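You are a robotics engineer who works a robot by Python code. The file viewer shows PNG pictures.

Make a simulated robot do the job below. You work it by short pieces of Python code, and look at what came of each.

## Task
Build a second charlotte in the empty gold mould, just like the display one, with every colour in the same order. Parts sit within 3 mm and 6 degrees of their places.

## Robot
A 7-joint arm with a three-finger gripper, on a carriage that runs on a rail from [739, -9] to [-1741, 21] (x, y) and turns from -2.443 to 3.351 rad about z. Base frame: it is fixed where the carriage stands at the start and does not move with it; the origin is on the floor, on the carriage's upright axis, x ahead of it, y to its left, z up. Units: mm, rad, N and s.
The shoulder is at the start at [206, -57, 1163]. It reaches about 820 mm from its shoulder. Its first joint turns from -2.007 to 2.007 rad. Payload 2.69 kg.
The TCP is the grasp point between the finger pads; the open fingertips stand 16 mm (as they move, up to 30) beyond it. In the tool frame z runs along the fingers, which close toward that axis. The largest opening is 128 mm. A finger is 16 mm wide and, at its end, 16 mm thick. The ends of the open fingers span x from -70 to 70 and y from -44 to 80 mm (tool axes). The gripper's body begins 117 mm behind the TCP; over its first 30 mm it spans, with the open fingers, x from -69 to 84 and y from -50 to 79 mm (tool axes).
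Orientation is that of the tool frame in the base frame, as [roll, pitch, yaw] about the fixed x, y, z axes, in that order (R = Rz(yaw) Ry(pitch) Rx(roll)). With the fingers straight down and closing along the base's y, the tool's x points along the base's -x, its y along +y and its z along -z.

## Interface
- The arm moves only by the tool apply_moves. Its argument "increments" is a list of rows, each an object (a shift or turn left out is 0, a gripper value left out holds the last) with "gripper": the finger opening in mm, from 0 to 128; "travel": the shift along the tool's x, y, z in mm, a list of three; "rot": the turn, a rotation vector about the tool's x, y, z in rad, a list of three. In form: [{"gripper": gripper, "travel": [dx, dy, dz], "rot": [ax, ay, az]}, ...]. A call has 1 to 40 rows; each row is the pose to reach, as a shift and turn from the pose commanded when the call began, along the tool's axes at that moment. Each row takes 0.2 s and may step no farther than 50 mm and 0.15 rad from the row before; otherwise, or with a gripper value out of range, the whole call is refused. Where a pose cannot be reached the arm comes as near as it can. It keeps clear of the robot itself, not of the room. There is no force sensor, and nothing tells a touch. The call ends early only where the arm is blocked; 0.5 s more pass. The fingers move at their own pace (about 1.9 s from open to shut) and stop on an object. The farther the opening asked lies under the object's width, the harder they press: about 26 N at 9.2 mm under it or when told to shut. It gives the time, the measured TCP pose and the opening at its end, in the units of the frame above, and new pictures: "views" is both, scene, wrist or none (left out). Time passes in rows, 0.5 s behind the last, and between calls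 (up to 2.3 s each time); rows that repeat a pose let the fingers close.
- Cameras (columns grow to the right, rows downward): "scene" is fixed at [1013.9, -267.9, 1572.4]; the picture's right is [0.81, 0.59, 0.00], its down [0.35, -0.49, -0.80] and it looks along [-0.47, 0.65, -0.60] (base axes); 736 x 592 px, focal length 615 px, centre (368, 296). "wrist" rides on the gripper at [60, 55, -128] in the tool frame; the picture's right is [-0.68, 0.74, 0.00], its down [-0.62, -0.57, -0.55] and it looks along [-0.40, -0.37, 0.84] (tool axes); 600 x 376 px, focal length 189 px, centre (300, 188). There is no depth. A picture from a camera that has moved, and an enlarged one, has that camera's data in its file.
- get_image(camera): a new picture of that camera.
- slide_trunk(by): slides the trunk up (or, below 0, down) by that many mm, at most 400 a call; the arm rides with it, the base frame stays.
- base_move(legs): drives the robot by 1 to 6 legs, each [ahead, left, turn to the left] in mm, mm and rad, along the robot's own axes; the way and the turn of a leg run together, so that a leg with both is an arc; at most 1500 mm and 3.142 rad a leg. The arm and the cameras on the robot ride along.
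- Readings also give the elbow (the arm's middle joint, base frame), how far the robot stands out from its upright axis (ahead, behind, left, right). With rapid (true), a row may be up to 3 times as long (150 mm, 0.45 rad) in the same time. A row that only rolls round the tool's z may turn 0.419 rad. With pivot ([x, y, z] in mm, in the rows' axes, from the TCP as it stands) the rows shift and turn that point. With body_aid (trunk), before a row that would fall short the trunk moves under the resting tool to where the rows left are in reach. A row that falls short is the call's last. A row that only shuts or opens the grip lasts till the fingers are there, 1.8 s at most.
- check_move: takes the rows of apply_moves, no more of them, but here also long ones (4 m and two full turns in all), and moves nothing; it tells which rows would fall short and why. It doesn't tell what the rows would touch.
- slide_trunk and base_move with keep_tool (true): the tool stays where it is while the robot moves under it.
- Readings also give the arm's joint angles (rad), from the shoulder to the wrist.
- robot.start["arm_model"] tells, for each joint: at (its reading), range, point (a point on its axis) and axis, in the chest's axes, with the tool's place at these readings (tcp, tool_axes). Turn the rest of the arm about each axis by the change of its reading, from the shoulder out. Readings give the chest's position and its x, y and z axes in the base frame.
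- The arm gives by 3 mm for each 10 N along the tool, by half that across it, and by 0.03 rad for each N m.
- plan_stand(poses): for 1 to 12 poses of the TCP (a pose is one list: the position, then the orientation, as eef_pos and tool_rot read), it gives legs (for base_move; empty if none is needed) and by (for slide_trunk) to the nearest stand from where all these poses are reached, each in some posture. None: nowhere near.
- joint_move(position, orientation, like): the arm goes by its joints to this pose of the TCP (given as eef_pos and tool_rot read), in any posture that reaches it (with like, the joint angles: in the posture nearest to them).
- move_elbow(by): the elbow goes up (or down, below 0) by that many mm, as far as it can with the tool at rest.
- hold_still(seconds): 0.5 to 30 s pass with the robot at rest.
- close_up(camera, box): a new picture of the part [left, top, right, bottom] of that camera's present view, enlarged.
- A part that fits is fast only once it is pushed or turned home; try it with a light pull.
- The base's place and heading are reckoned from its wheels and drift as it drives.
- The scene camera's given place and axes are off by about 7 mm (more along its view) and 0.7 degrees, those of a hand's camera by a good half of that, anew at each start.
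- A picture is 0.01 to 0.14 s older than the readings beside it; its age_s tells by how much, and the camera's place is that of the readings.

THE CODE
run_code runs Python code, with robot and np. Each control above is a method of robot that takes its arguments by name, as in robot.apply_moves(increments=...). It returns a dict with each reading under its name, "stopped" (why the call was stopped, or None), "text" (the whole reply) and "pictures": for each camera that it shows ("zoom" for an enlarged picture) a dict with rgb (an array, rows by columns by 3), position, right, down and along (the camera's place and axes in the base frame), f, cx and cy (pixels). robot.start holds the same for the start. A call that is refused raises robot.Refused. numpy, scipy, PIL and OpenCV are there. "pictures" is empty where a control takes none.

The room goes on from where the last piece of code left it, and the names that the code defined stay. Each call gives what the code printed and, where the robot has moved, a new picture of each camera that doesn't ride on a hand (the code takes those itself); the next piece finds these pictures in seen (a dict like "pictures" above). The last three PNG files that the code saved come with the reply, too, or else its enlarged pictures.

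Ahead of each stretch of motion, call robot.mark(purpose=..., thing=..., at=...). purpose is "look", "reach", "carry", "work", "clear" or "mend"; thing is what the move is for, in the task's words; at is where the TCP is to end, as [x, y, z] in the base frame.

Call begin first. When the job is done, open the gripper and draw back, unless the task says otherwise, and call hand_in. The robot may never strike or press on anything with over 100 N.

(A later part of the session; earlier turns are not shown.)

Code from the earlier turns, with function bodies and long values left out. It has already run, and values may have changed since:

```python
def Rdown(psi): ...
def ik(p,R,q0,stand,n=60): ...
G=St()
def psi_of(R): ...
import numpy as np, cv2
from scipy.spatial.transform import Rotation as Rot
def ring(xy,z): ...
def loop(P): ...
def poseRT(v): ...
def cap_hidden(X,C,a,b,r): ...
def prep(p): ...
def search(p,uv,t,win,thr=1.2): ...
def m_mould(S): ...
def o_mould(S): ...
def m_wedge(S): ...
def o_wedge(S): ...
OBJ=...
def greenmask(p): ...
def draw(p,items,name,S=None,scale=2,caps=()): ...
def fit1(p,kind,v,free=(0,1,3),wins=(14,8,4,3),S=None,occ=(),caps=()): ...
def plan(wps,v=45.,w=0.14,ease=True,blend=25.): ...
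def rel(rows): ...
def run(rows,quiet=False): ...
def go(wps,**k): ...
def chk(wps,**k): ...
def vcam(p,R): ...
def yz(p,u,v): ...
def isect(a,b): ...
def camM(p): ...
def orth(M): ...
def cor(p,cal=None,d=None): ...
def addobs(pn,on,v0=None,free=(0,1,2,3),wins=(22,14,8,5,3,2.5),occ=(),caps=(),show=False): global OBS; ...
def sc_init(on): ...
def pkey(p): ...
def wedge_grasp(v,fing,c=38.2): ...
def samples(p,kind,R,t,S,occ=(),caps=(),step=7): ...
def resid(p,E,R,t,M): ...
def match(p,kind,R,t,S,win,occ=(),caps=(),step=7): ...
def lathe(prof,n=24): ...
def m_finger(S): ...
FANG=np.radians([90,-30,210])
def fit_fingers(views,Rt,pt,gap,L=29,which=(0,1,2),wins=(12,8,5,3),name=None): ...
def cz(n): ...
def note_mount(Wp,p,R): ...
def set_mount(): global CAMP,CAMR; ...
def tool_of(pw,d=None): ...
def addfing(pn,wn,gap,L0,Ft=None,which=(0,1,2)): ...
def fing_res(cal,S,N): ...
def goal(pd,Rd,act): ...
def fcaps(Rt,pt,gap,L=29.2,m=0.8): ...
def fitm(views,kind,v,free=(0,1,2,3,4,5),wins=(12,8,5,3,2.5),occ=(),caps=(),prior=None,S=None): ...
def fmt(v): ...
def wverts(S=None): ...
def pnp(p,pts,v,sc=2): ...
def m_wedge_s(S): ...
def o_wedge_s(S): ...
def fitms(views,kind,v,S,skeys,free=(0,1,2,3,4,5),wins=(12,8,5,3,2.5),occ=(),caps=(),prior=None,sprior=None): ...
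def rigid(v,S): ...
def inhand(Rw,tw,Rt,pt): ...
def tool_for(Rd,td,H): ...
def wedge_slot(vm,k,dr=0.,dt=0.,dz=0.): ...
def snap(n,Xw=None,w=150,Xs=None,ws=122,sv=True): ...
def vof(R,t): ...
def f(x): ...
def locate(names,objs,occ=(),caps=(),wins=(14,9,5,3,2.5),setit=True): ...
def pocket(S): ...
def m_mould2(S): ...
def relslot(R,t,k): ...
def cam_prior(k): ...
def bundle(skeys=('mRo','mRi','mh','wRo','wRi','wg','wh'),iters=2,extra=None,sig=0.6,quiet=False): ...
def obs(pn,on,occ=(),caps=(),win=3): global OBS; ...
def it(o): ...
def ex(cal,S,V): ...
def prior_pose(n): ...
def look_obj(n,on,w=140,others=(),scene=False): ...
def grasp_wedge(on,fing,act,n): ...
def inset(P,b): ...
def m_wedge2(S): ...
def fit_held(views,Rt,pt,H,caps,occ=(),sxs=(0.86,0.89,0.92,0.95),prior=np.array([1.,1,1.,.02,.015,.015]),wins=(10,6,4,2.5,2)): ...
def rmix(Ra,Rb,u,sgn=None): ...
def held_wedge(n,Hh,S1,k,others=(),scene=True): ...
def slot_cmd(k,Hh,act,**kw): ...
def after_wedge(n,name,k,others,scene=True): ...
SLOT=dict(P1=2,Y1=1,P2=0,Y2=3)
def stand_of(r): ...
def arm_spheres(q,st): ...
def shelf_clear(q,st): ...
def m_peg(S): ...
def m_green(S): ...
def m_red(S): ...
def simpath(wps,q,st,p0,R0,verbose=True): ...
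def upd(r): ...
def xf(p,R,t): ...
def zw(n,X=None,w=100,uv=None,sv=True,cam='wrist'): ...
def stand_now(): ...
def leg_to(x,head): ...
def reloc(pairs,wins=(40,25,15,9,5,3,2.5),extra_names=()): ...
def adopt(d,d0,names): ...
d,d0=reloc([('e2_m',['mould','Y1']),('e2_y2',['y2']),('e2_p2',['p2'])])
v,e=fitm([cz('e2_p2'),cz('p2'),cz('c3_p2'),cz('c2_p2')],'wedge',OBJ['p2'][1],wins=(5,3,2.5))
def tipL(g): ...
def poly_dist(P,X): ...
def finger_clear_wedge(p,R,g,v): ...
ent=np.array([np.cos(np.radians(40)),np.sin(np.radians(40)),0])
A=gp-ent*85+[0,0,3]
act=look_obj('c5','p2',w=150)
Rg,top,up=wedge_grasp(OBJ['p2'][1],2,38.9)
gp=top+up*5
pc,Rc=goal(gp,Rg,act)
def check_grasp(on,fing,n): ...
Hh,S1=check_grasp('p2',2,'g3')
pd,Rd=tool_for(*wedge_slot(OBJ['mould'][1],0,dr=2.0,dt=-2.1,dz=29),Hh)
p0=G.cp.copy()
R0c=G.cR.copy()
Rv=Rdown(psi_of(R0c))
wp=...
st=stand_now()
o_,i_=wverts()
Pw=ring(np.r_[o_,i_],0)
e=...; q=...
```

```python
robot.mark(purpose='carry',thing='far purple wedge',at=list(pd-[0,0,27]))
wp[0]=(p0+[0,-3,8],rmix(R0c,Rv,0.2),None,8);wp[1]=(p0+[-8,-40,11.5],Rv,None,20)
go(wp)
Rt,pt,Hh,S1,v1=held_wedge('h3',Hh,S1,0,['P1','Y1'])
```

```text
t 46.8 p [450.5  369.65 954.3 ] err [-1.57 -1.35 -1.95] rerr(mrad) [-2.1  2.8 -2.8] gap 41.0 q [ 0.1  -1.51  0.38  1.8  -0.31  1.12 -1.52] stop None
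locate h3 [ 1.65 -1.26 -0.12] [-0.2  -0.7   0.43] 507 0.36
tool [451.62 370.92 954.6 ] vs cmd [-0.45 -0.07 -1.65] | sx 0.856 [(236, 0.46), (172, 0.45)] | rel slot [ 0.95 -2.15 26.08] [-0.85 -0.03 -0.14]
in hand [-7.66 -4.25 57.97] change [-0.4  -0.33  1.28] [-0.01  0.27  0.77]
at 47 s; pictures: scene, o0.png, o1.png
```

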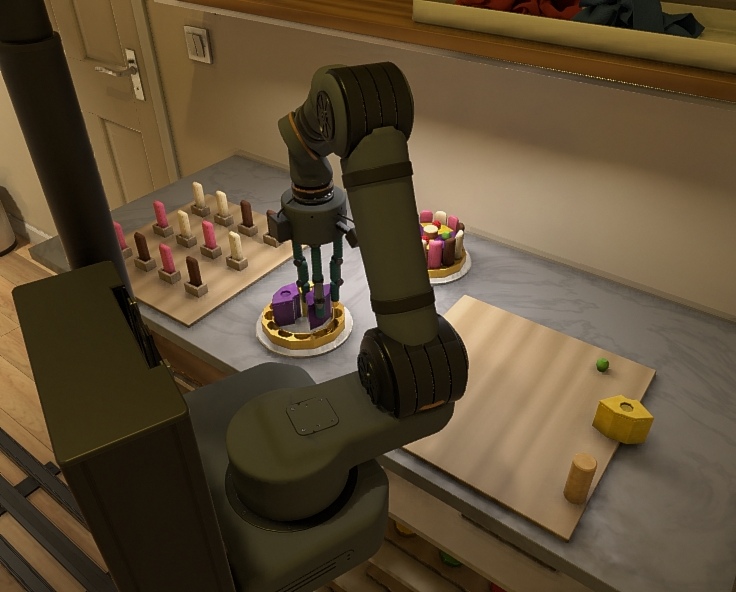

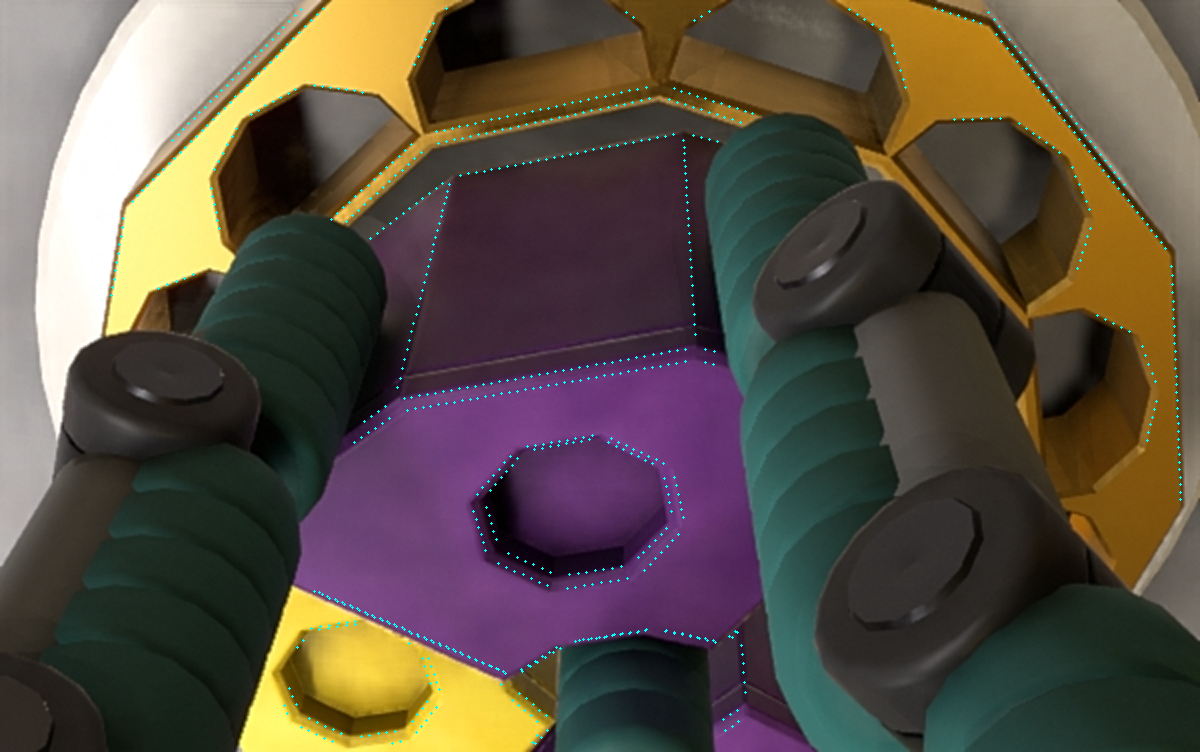

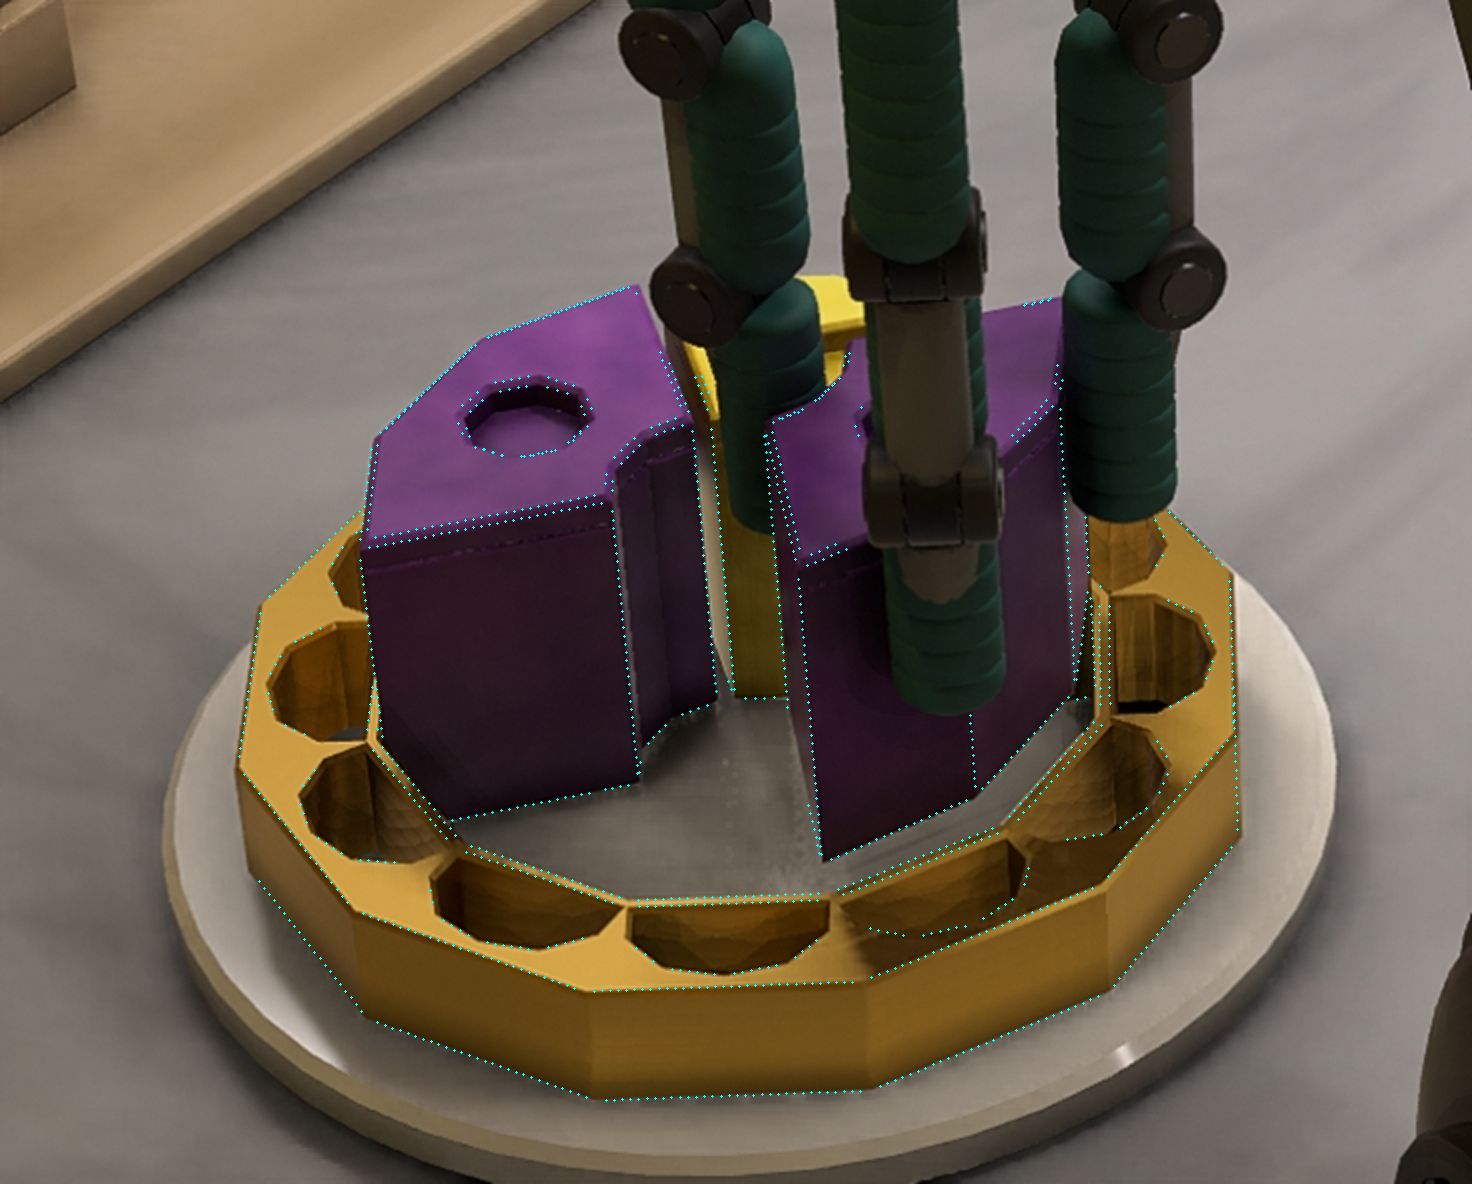

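```python
a=slot_cmd(0,Hh,(Rt,pt),dr=-1.1,dt=0.2,dz=24);b=slot_cmd(0,Hh,(Rt,pt),dr=-1.1,dt=0.2,dz=15);c=slot_cmd(0,Hh,(Rt,pt),dr=0.2,dt=0.2,dz=1.2)
go([(*a,None,2.5),(*b,None,6),(*c,None,7)])
Rt,pt,Hh,S1,v1=held_wedge('h3b',Hh,S1,0,['P1','Y1'])
```

```text
t 48.6 p [449.7  372.75 930.  ] err [-1.41 -0.59 -1.35] rerr(mrad) [-2.7  2.5  0.4] gap 41.0 q [ 0.11 -1.52  0.43  1.83 -0.28  1.03 -1.51] stop None
locate h3b [ 2.09 -0.91 -0.08] [-0.29 -0.46  0.19] 541 0.29
tool [450.1  373.52 930.  ] vs cmd [-1.02  0.18 -1.35] | sx 0.868 [(220, 0.63), (89, 0.22)] | rel slot [-0.35  1.76  2.37] [-0.82  0.95  0.35]
in hand [-7.04 -5.37 57.11] change [ 0.62 -1.12 -0.86] [1.06 0.2  0.77]
at 49 s; pictures: scene, o0.png, o1.png
```

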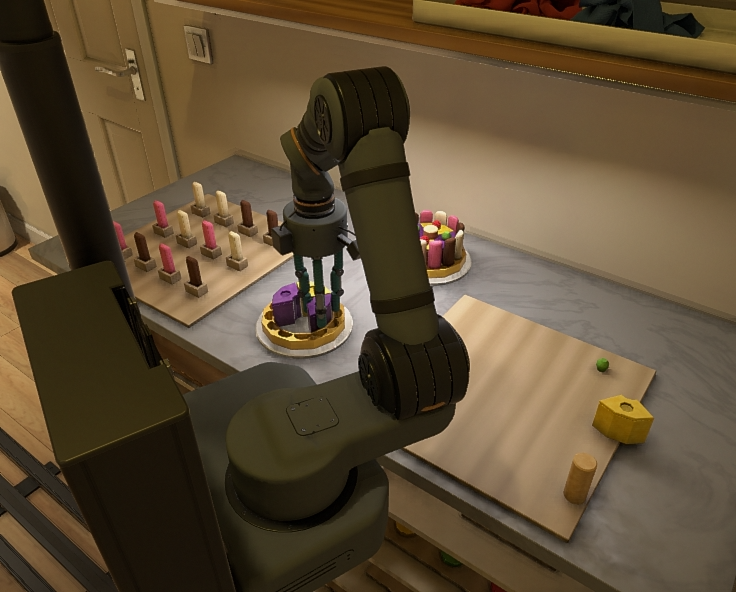

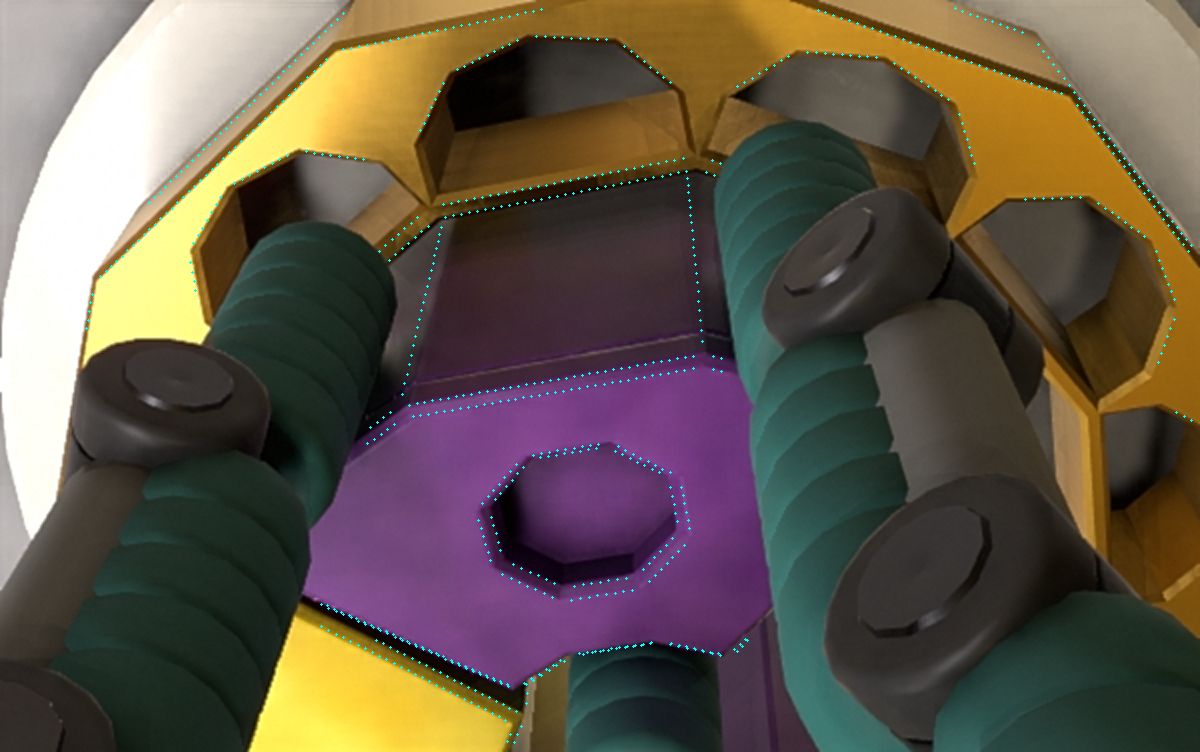

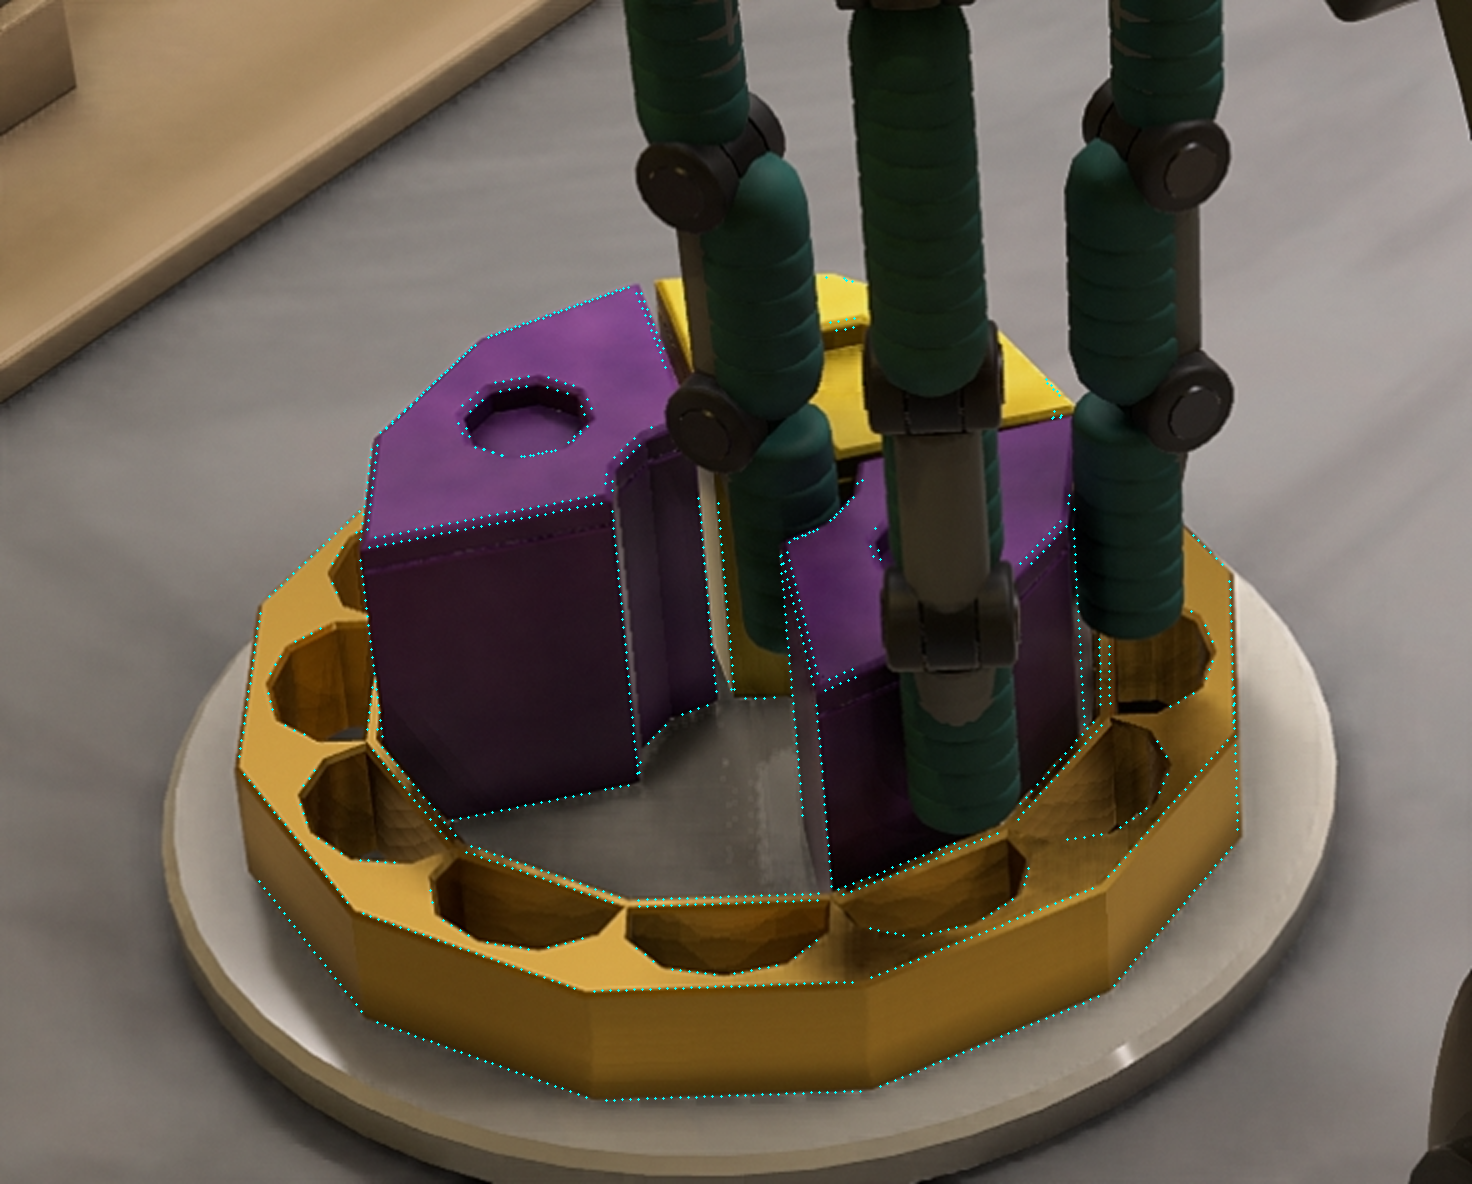

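```python
robot.mark(purpose='clear',thing='far purple wedge',at=list(G.cp+[0,0,42]))
p0=G.cp.copy();R0c=G.cR.copy()
run([(p0,R0c,52)]+plan([(p0+[0,0,28],R0c,52,14),(p0+[0,0,42],R0c,62,25)]))
act=after_wedge('r3','P2',0,['P1','Y1'])
```

```text
t 50.3 p [449.6  372.85 972.8 ] err [-1.51 -0.49 -0.55] rerr(mrad) [-2.1  1.7 -3.6] gap 61.5 q [ 0.07 -1.48  0.34  1.78 -0.33  1.19 -1.56] stop None
locate r3 [ 2.43 -0.34 -0.54] [-0.22 -0.97 -0.03] 184 0.6
tool-cmd [-2.16 -0.02 -1.8 ]
P1 1.007 [(86, 0.36), (267, 0.18)] [ 0.88 -0.91  0.69] [0.2 0.  0. ]
Y1 1.025 [(123, 0.6), (98, 0.44)] [-0.39 -0.78  2.15] [-1.27  0.    0.  ]
P2 1.006 [(118, 0.48), (180, 0.29)] [-1.16  1.44  1.12] [-0.87  0.    0.  ]
at 50 s; pictures: scene, o0.png, o1.png
```

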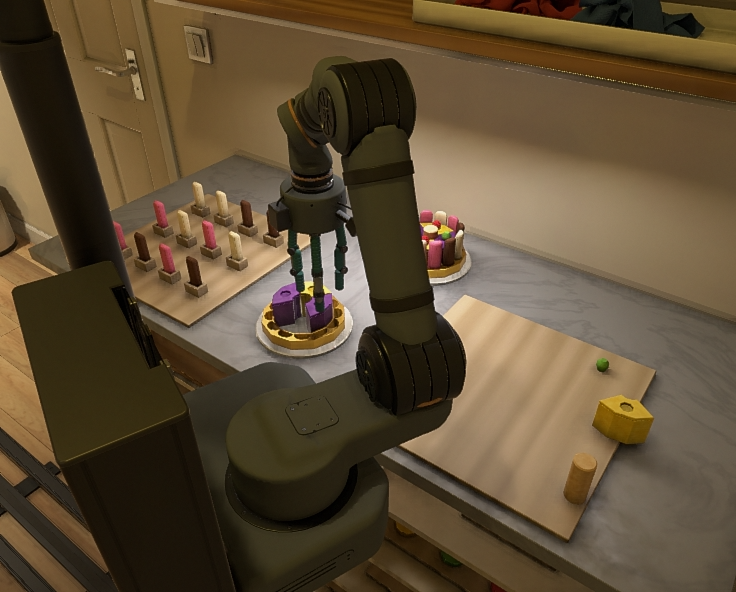

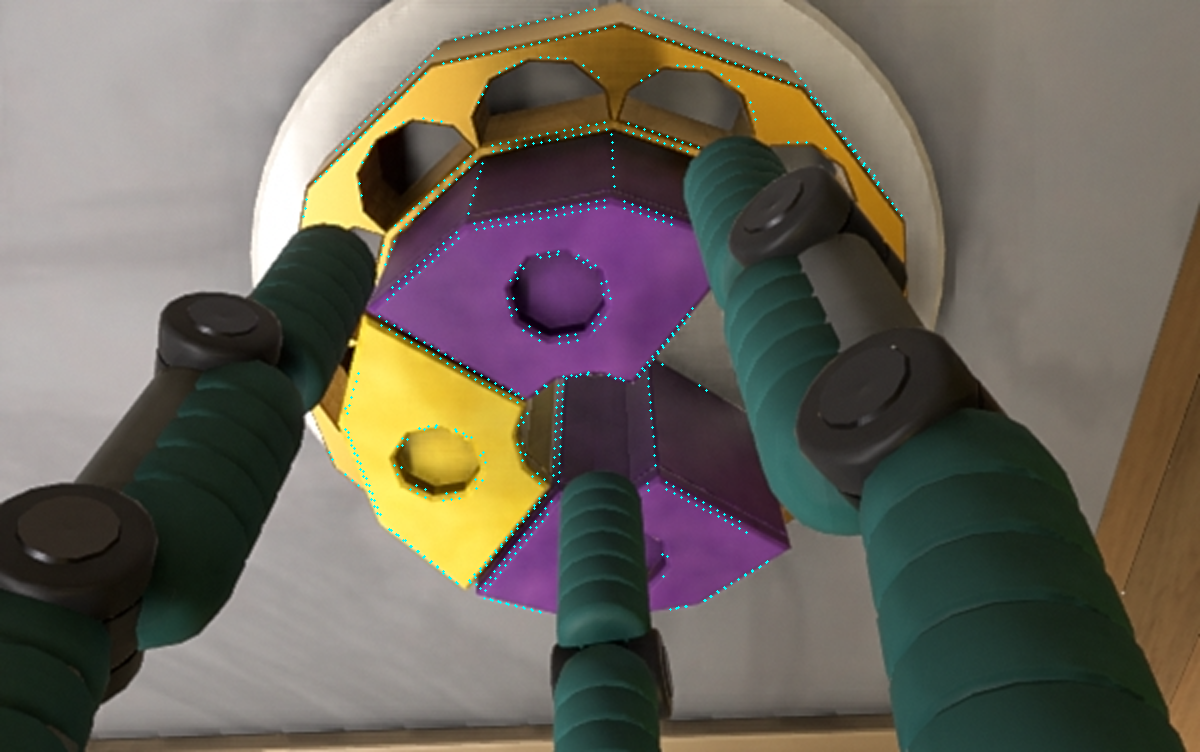

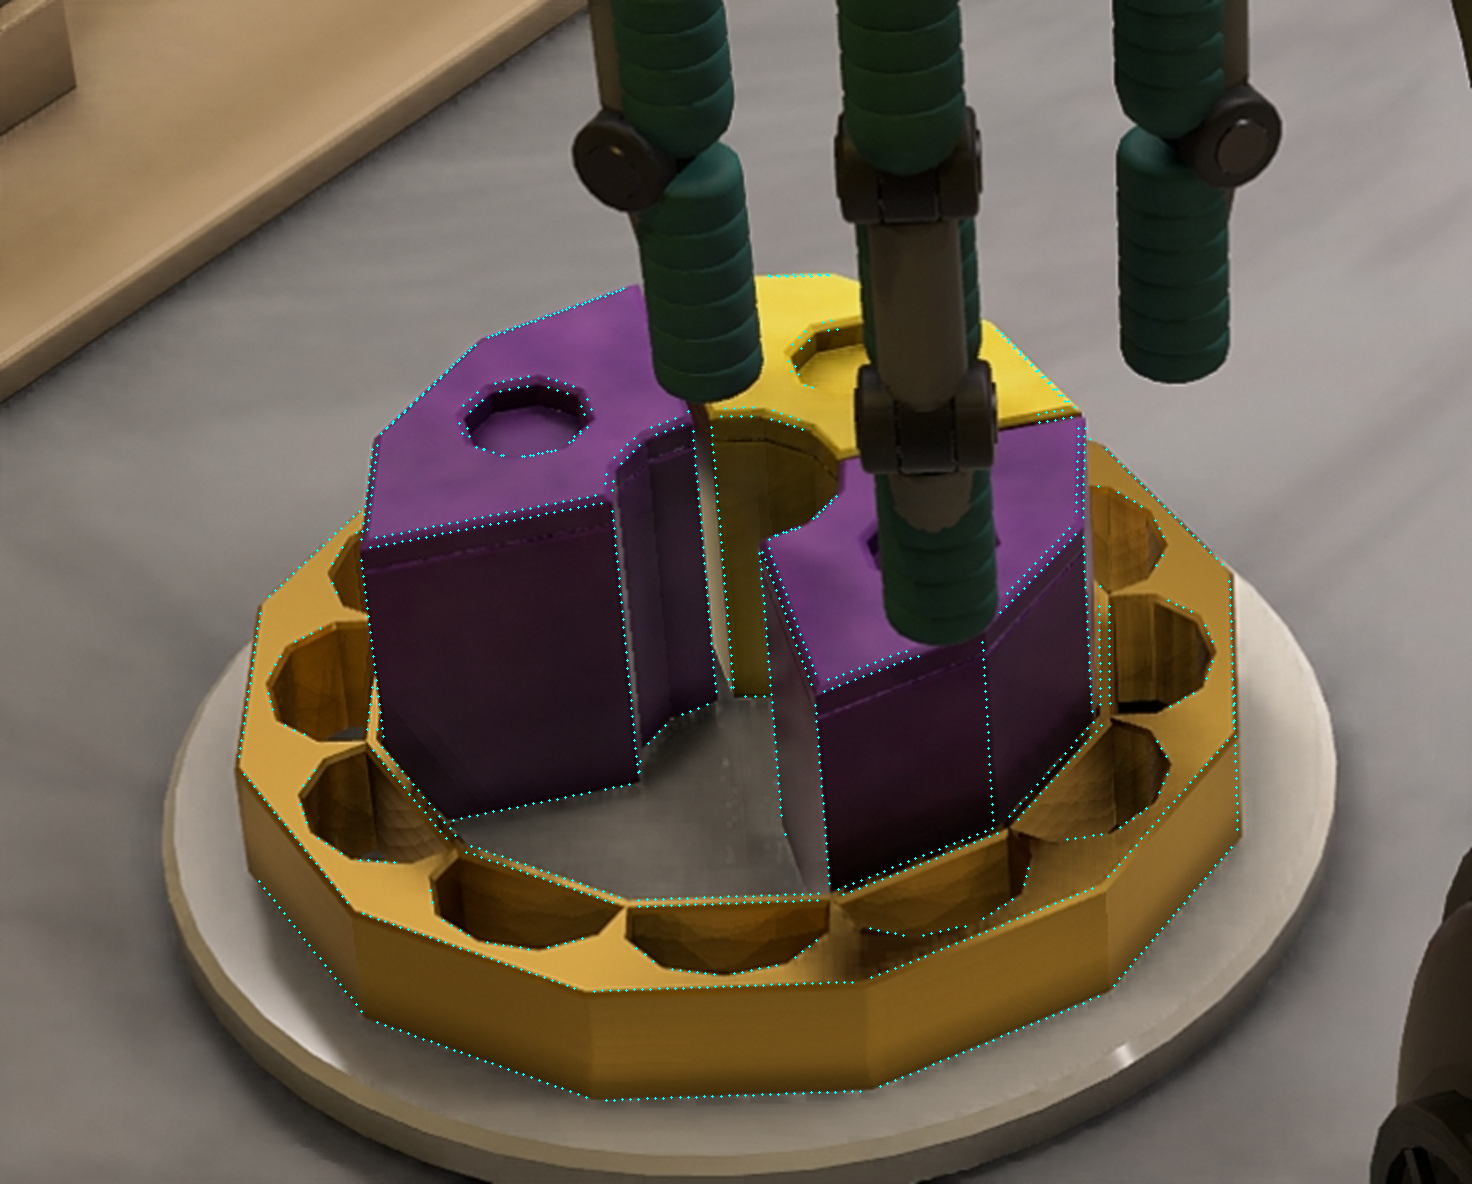

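```python
def refit_placed(sn,names,caps=()):
    for o in names:
        v=OBJ[o][1].copy();v[2]=OBJ['mould'][1][2]+1.8;v[4:]=0
        occ=[it(x) for x in ['mould']+list(names) if x!=o]
        v1,e=fitm([cz(sn)],'wedge',v,free=(0,1,3),caps=caps,occ=occ,wins=(6,4,2.5,2));OBJ[o][1]=v1;print(o,e,relslot(*poseRT(v1),SLOT[o]))
refit_placed('r3s',['P1','Y1','P2'],fcaps(*act,G.gap,m=2))
Rg,top,up=wedge_grasp(OBJ['y2'][1],2,38.9);print(top,np.degrees(psi_of(Rg)))
robot.mark(purpose='reach',thing='right yellow wedge',at=list(top+up*5))
hp=top+up*44
go([((G.cp+hp)/2+[0,0,10],rmix(G.cR,Rg,0.55),62),(hp,Rg,62)],v=48)
act=look_obj('c6','y2',w=150)
```

```text
P1 [(267, 0.27)] [0.   0.24 1.8 ] [0.29 0.   0.  ]
Y1 [(93, 0.31)] [ 0.   -0.03  1.8 ] [0. 0. 0.]
P2 [(205, 0.34)] [-0.68  0.71  1.8 ] [-0.77  0.    0.  ]
[955.52 434.65 923.84] -141.53466775637077
t 53.7 p [957.67 432.85 965.2 ] err [ 2.14 -1.8  -2.64] rerr(mrad) [-5.5 -1.1 -2. ] gap 61.5 q [ 0.85 -0.87  0.4   1.71 -0.34  1.21 -1.38] stop None
locate c6 [-0.98 -1.11 -0.72] [-0.4   0.37  0.23] 284 0.57
tool-cmd [ 0.37 -1.24 -2.48] [-5.04 -0.76 -0.95]
at 54 s; pictures: scene, o.png
```

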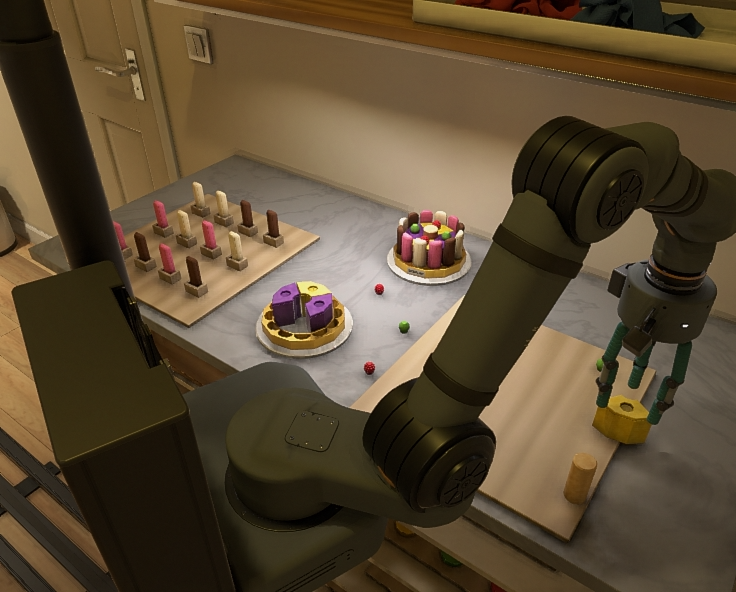

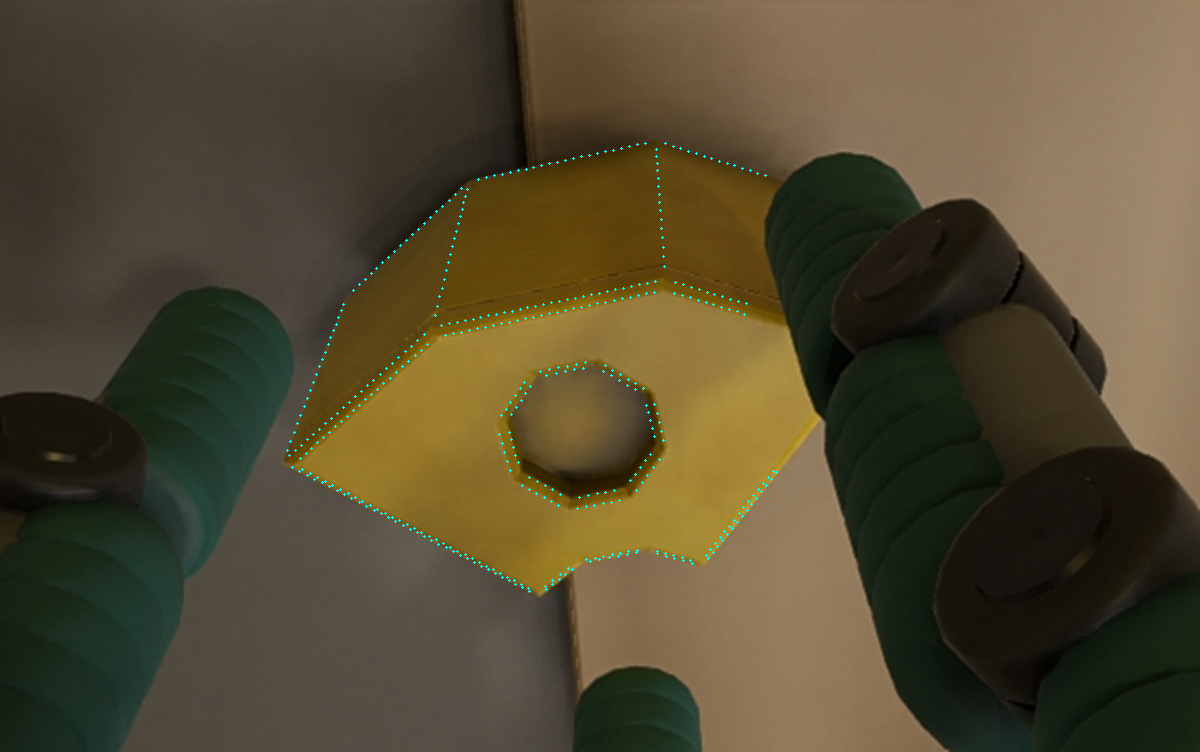

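```python
pc,Rc=goal(top+up*5.0,Rg,act)
run(plan([(pc+up*27,Rc,56,16),(pc,Rc,56,14)])+[(pc,Rc,39)])
Hh,S1=check_grasp('y2',2,'g4')
```

```text
t 55.8 p [953.16 434.85 931.1 ] err [-1.99 -1.04 -0.21] rerr(mrad) [ 2.7 -5.6 -0.9] gap 41.7 q [ 0.87 -0.9   0.46  1.79 -0.28  1.04 -1.31] stop None
0.8864481748232311 [(258, 0.48)] [-7.1  -4.   58.28] [-7.71 -4.45 58.09] [-0.25  0.13  0.4 ]
at 56 s; pictures: scene, o.png
```

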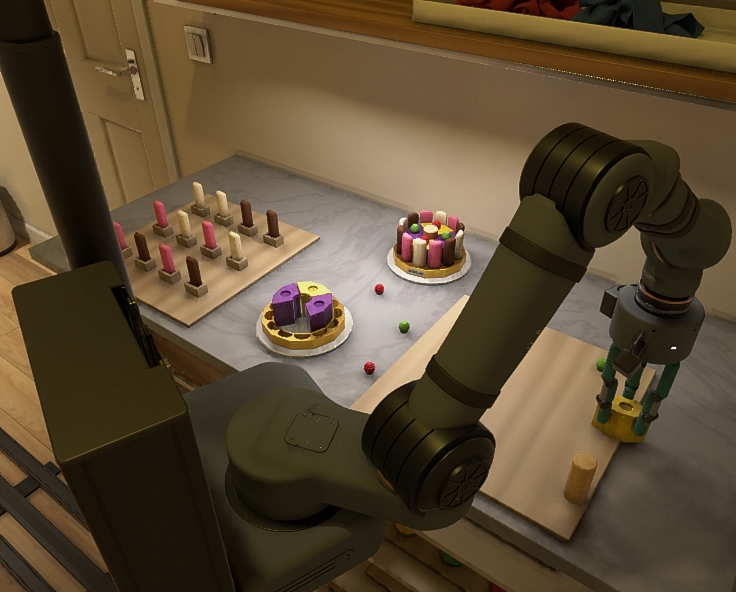

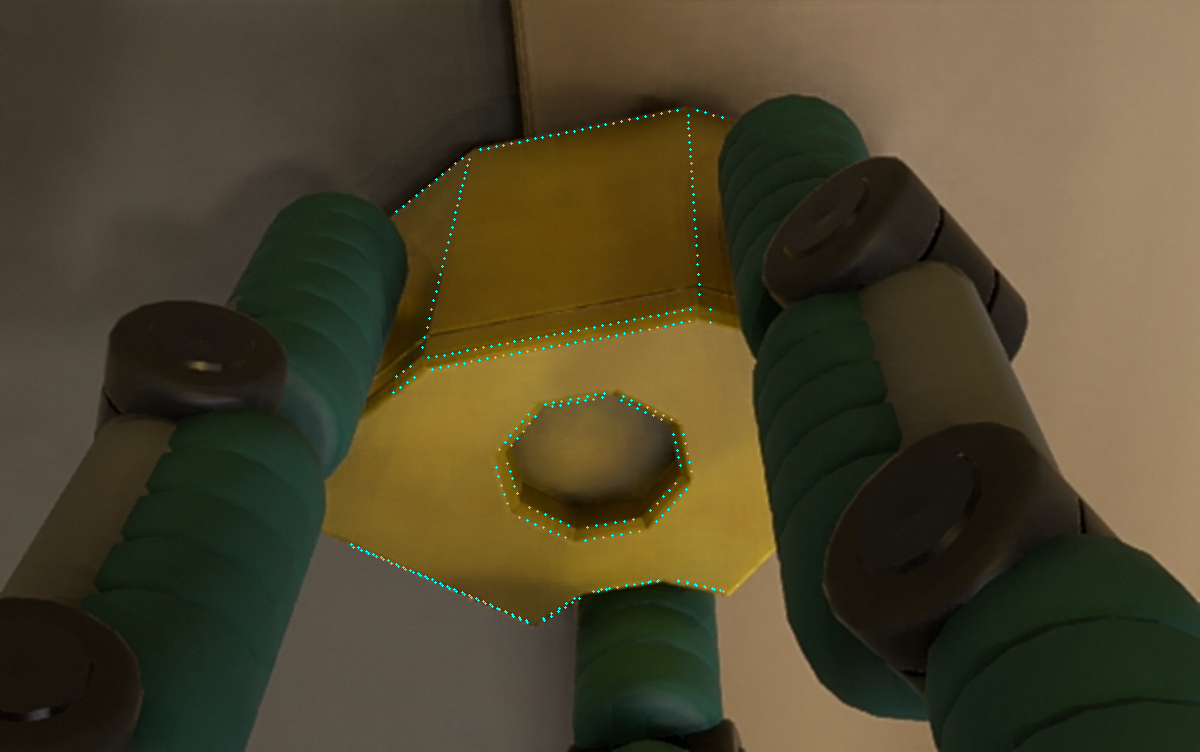

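```python
pd,Rd=tool_for(*wedge_slot(OBJ['mould'][1],3,dr=3.0,dz=29),Hh);pu,_=tool_for(*wedge_slot(OBJ['mould'][1],3,dr=9,dz=64),Hh)
off=np.array([0.8,0,1.2]);pd=pd+off;pu=pu+off
robot.mark(purpose='carry',thing='right yellow wedge',at=list(pd-[0,0,28]))
p0=G.cp.copy();R0c=G.cR.copy()
wp=[(p0+[-3,0,20],R0c,None,16),(p0+[-50,-8,50],R0c,None,38),(pu+[60,6,10],Rd,None,48),(pu+[6,0,2],Rd,None,30),(pu-[0,0,8],Rd,None,12),(pd,Rd,None,14)]
chk(wp);go(wp)
Rt,pt,Hh,S1,v1=held_wedge('h4',Hh,S1,3,['P1','Y1','P2'])
```

```text
every row is in reach
t 59.9 p [417.73 324.73 957.4 ] err [-1.26 -1.77 -1.58] rerr(mrad) [ 1.6 -4.  -0.4] gap 40.8 q [-0.01 -1.56  0.35  1.82 -0.32  1.14  0.2 ] stop None
locate h4 [ 0.99 -0.7  -0.02] [-0.43 -0.2  -0.05] 441 0.22
tool [417.97 325.75 958.16] vs cmd [-1.02 -0.75 -0.82] | sx 0.869 [(282, 0.64), (199, 0.43)] | rel slot [ 2.85 -0.27 28.28] [-0.09 -0.05 -0.1 ]
in hand [-7.81 -4.26 59.4 ] change [-0.72 -0.26  1.12] [-0.3   0.06  0.08]
at 60 s; pictures: scene, o0.png, o1.png
```

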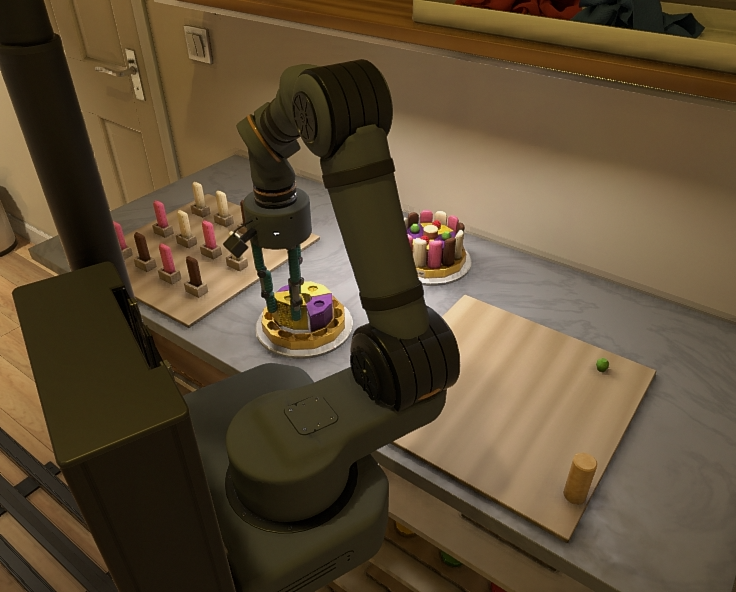

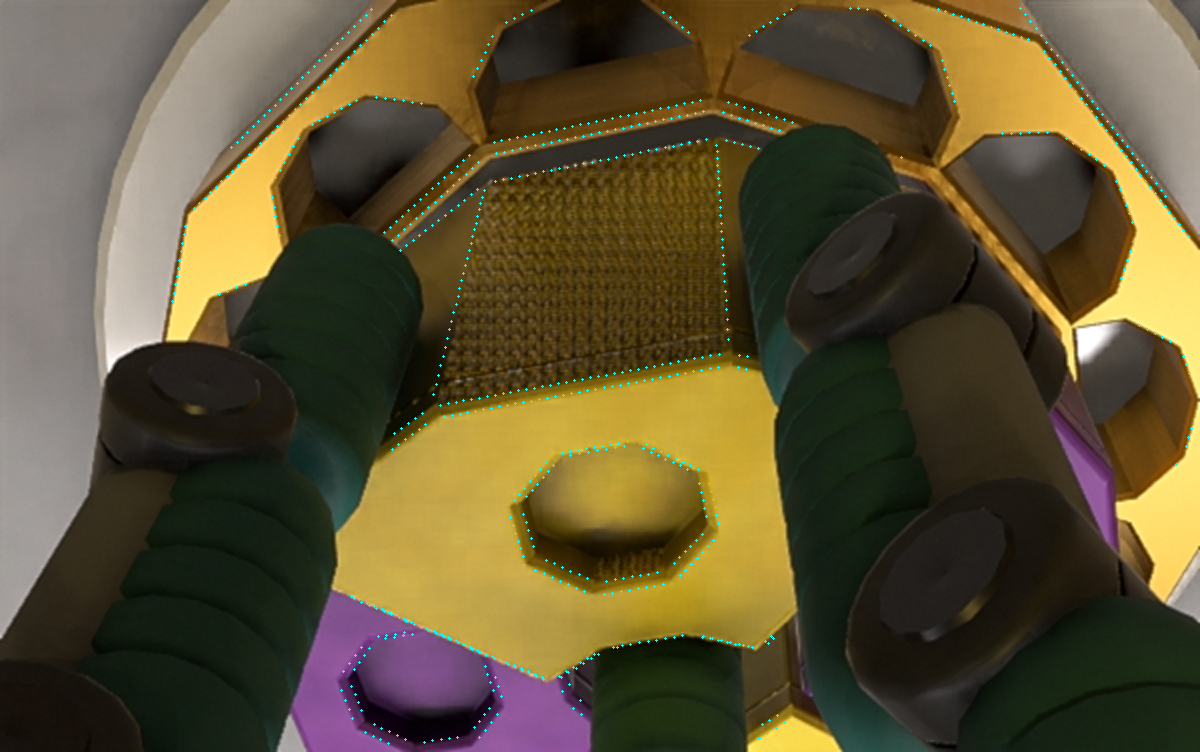

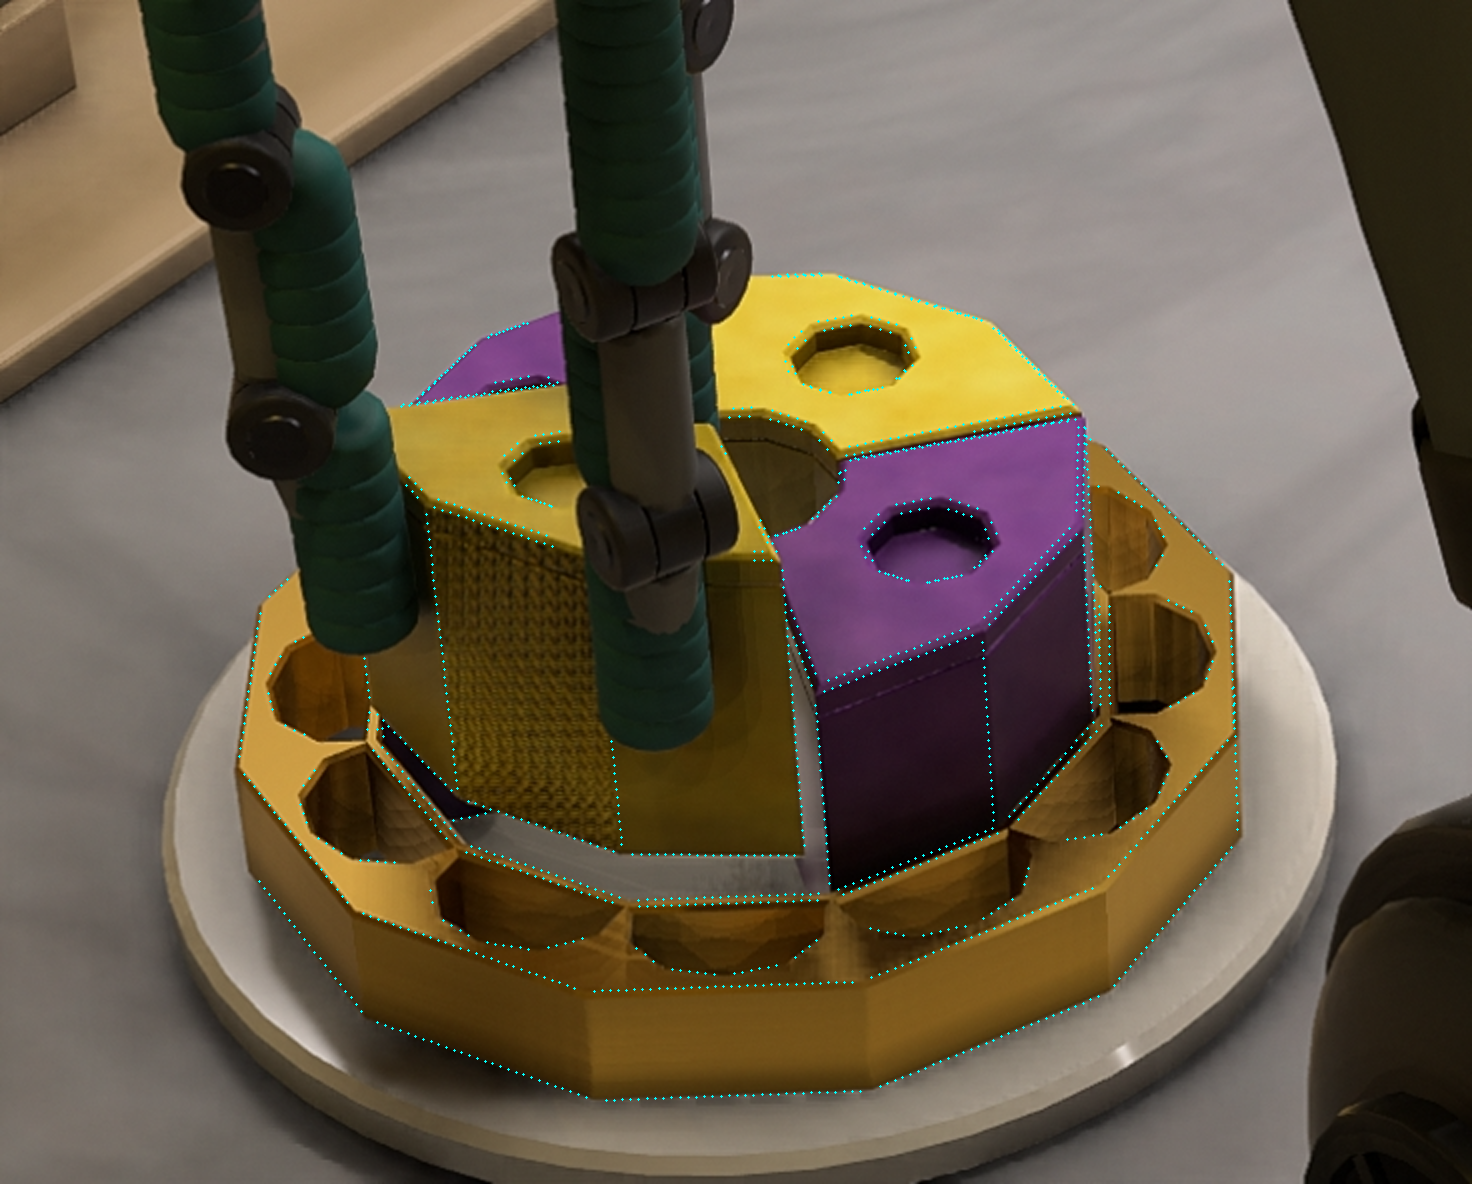

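```python
a=slot_cmd(3,Hh,(Rt,pt),dr=-1.1,dt=0.1,dz=25);b=slot_cmd(3,Hh,(Rt,pt),dr=-1.1,dt=0.1,dz=15);c=slot_cmd(3,Hh,(Rt,pt),dr=0.4,dt=0.1,dz=1.2)
go([(*a,None,3),(*b,None,6),(*c,None,7)])
Rt,pt,Hh,S1,v1=held_wedge('h4b',Hh,S1,3,['P1','Y1','P2'])
```

```text
t 61.6 p [417.83 328.33 931.5 ] err [-1.15 -0.54 -0.38] rerr(mrad) [-0.2 -3.5 -2.1] gap 40.8 q [ 0.01 -1.57  0.41  1.85 -0.29  1.03  0.22] stop None
locate h4b [ 0.78 -0.62  0.68] [ 0.32 -0.04 -0.44] 559 0.23
tool [418.41 330.11 931.56] vs cmd [-0.57  1.24 -0.33] | sx 0.869 [(241, 0.6), (120, 0.47)] | rel slot [-1.33  1.06  1.98] [-0.35  0.14 -0.01]
in hand [-7.5  -4.48 59.11] change [ 0.31 -0.21 -0.28] [0.22 0.14 0.3 ]
at 62 s; pictures: scene, o0.png, o1.png
```

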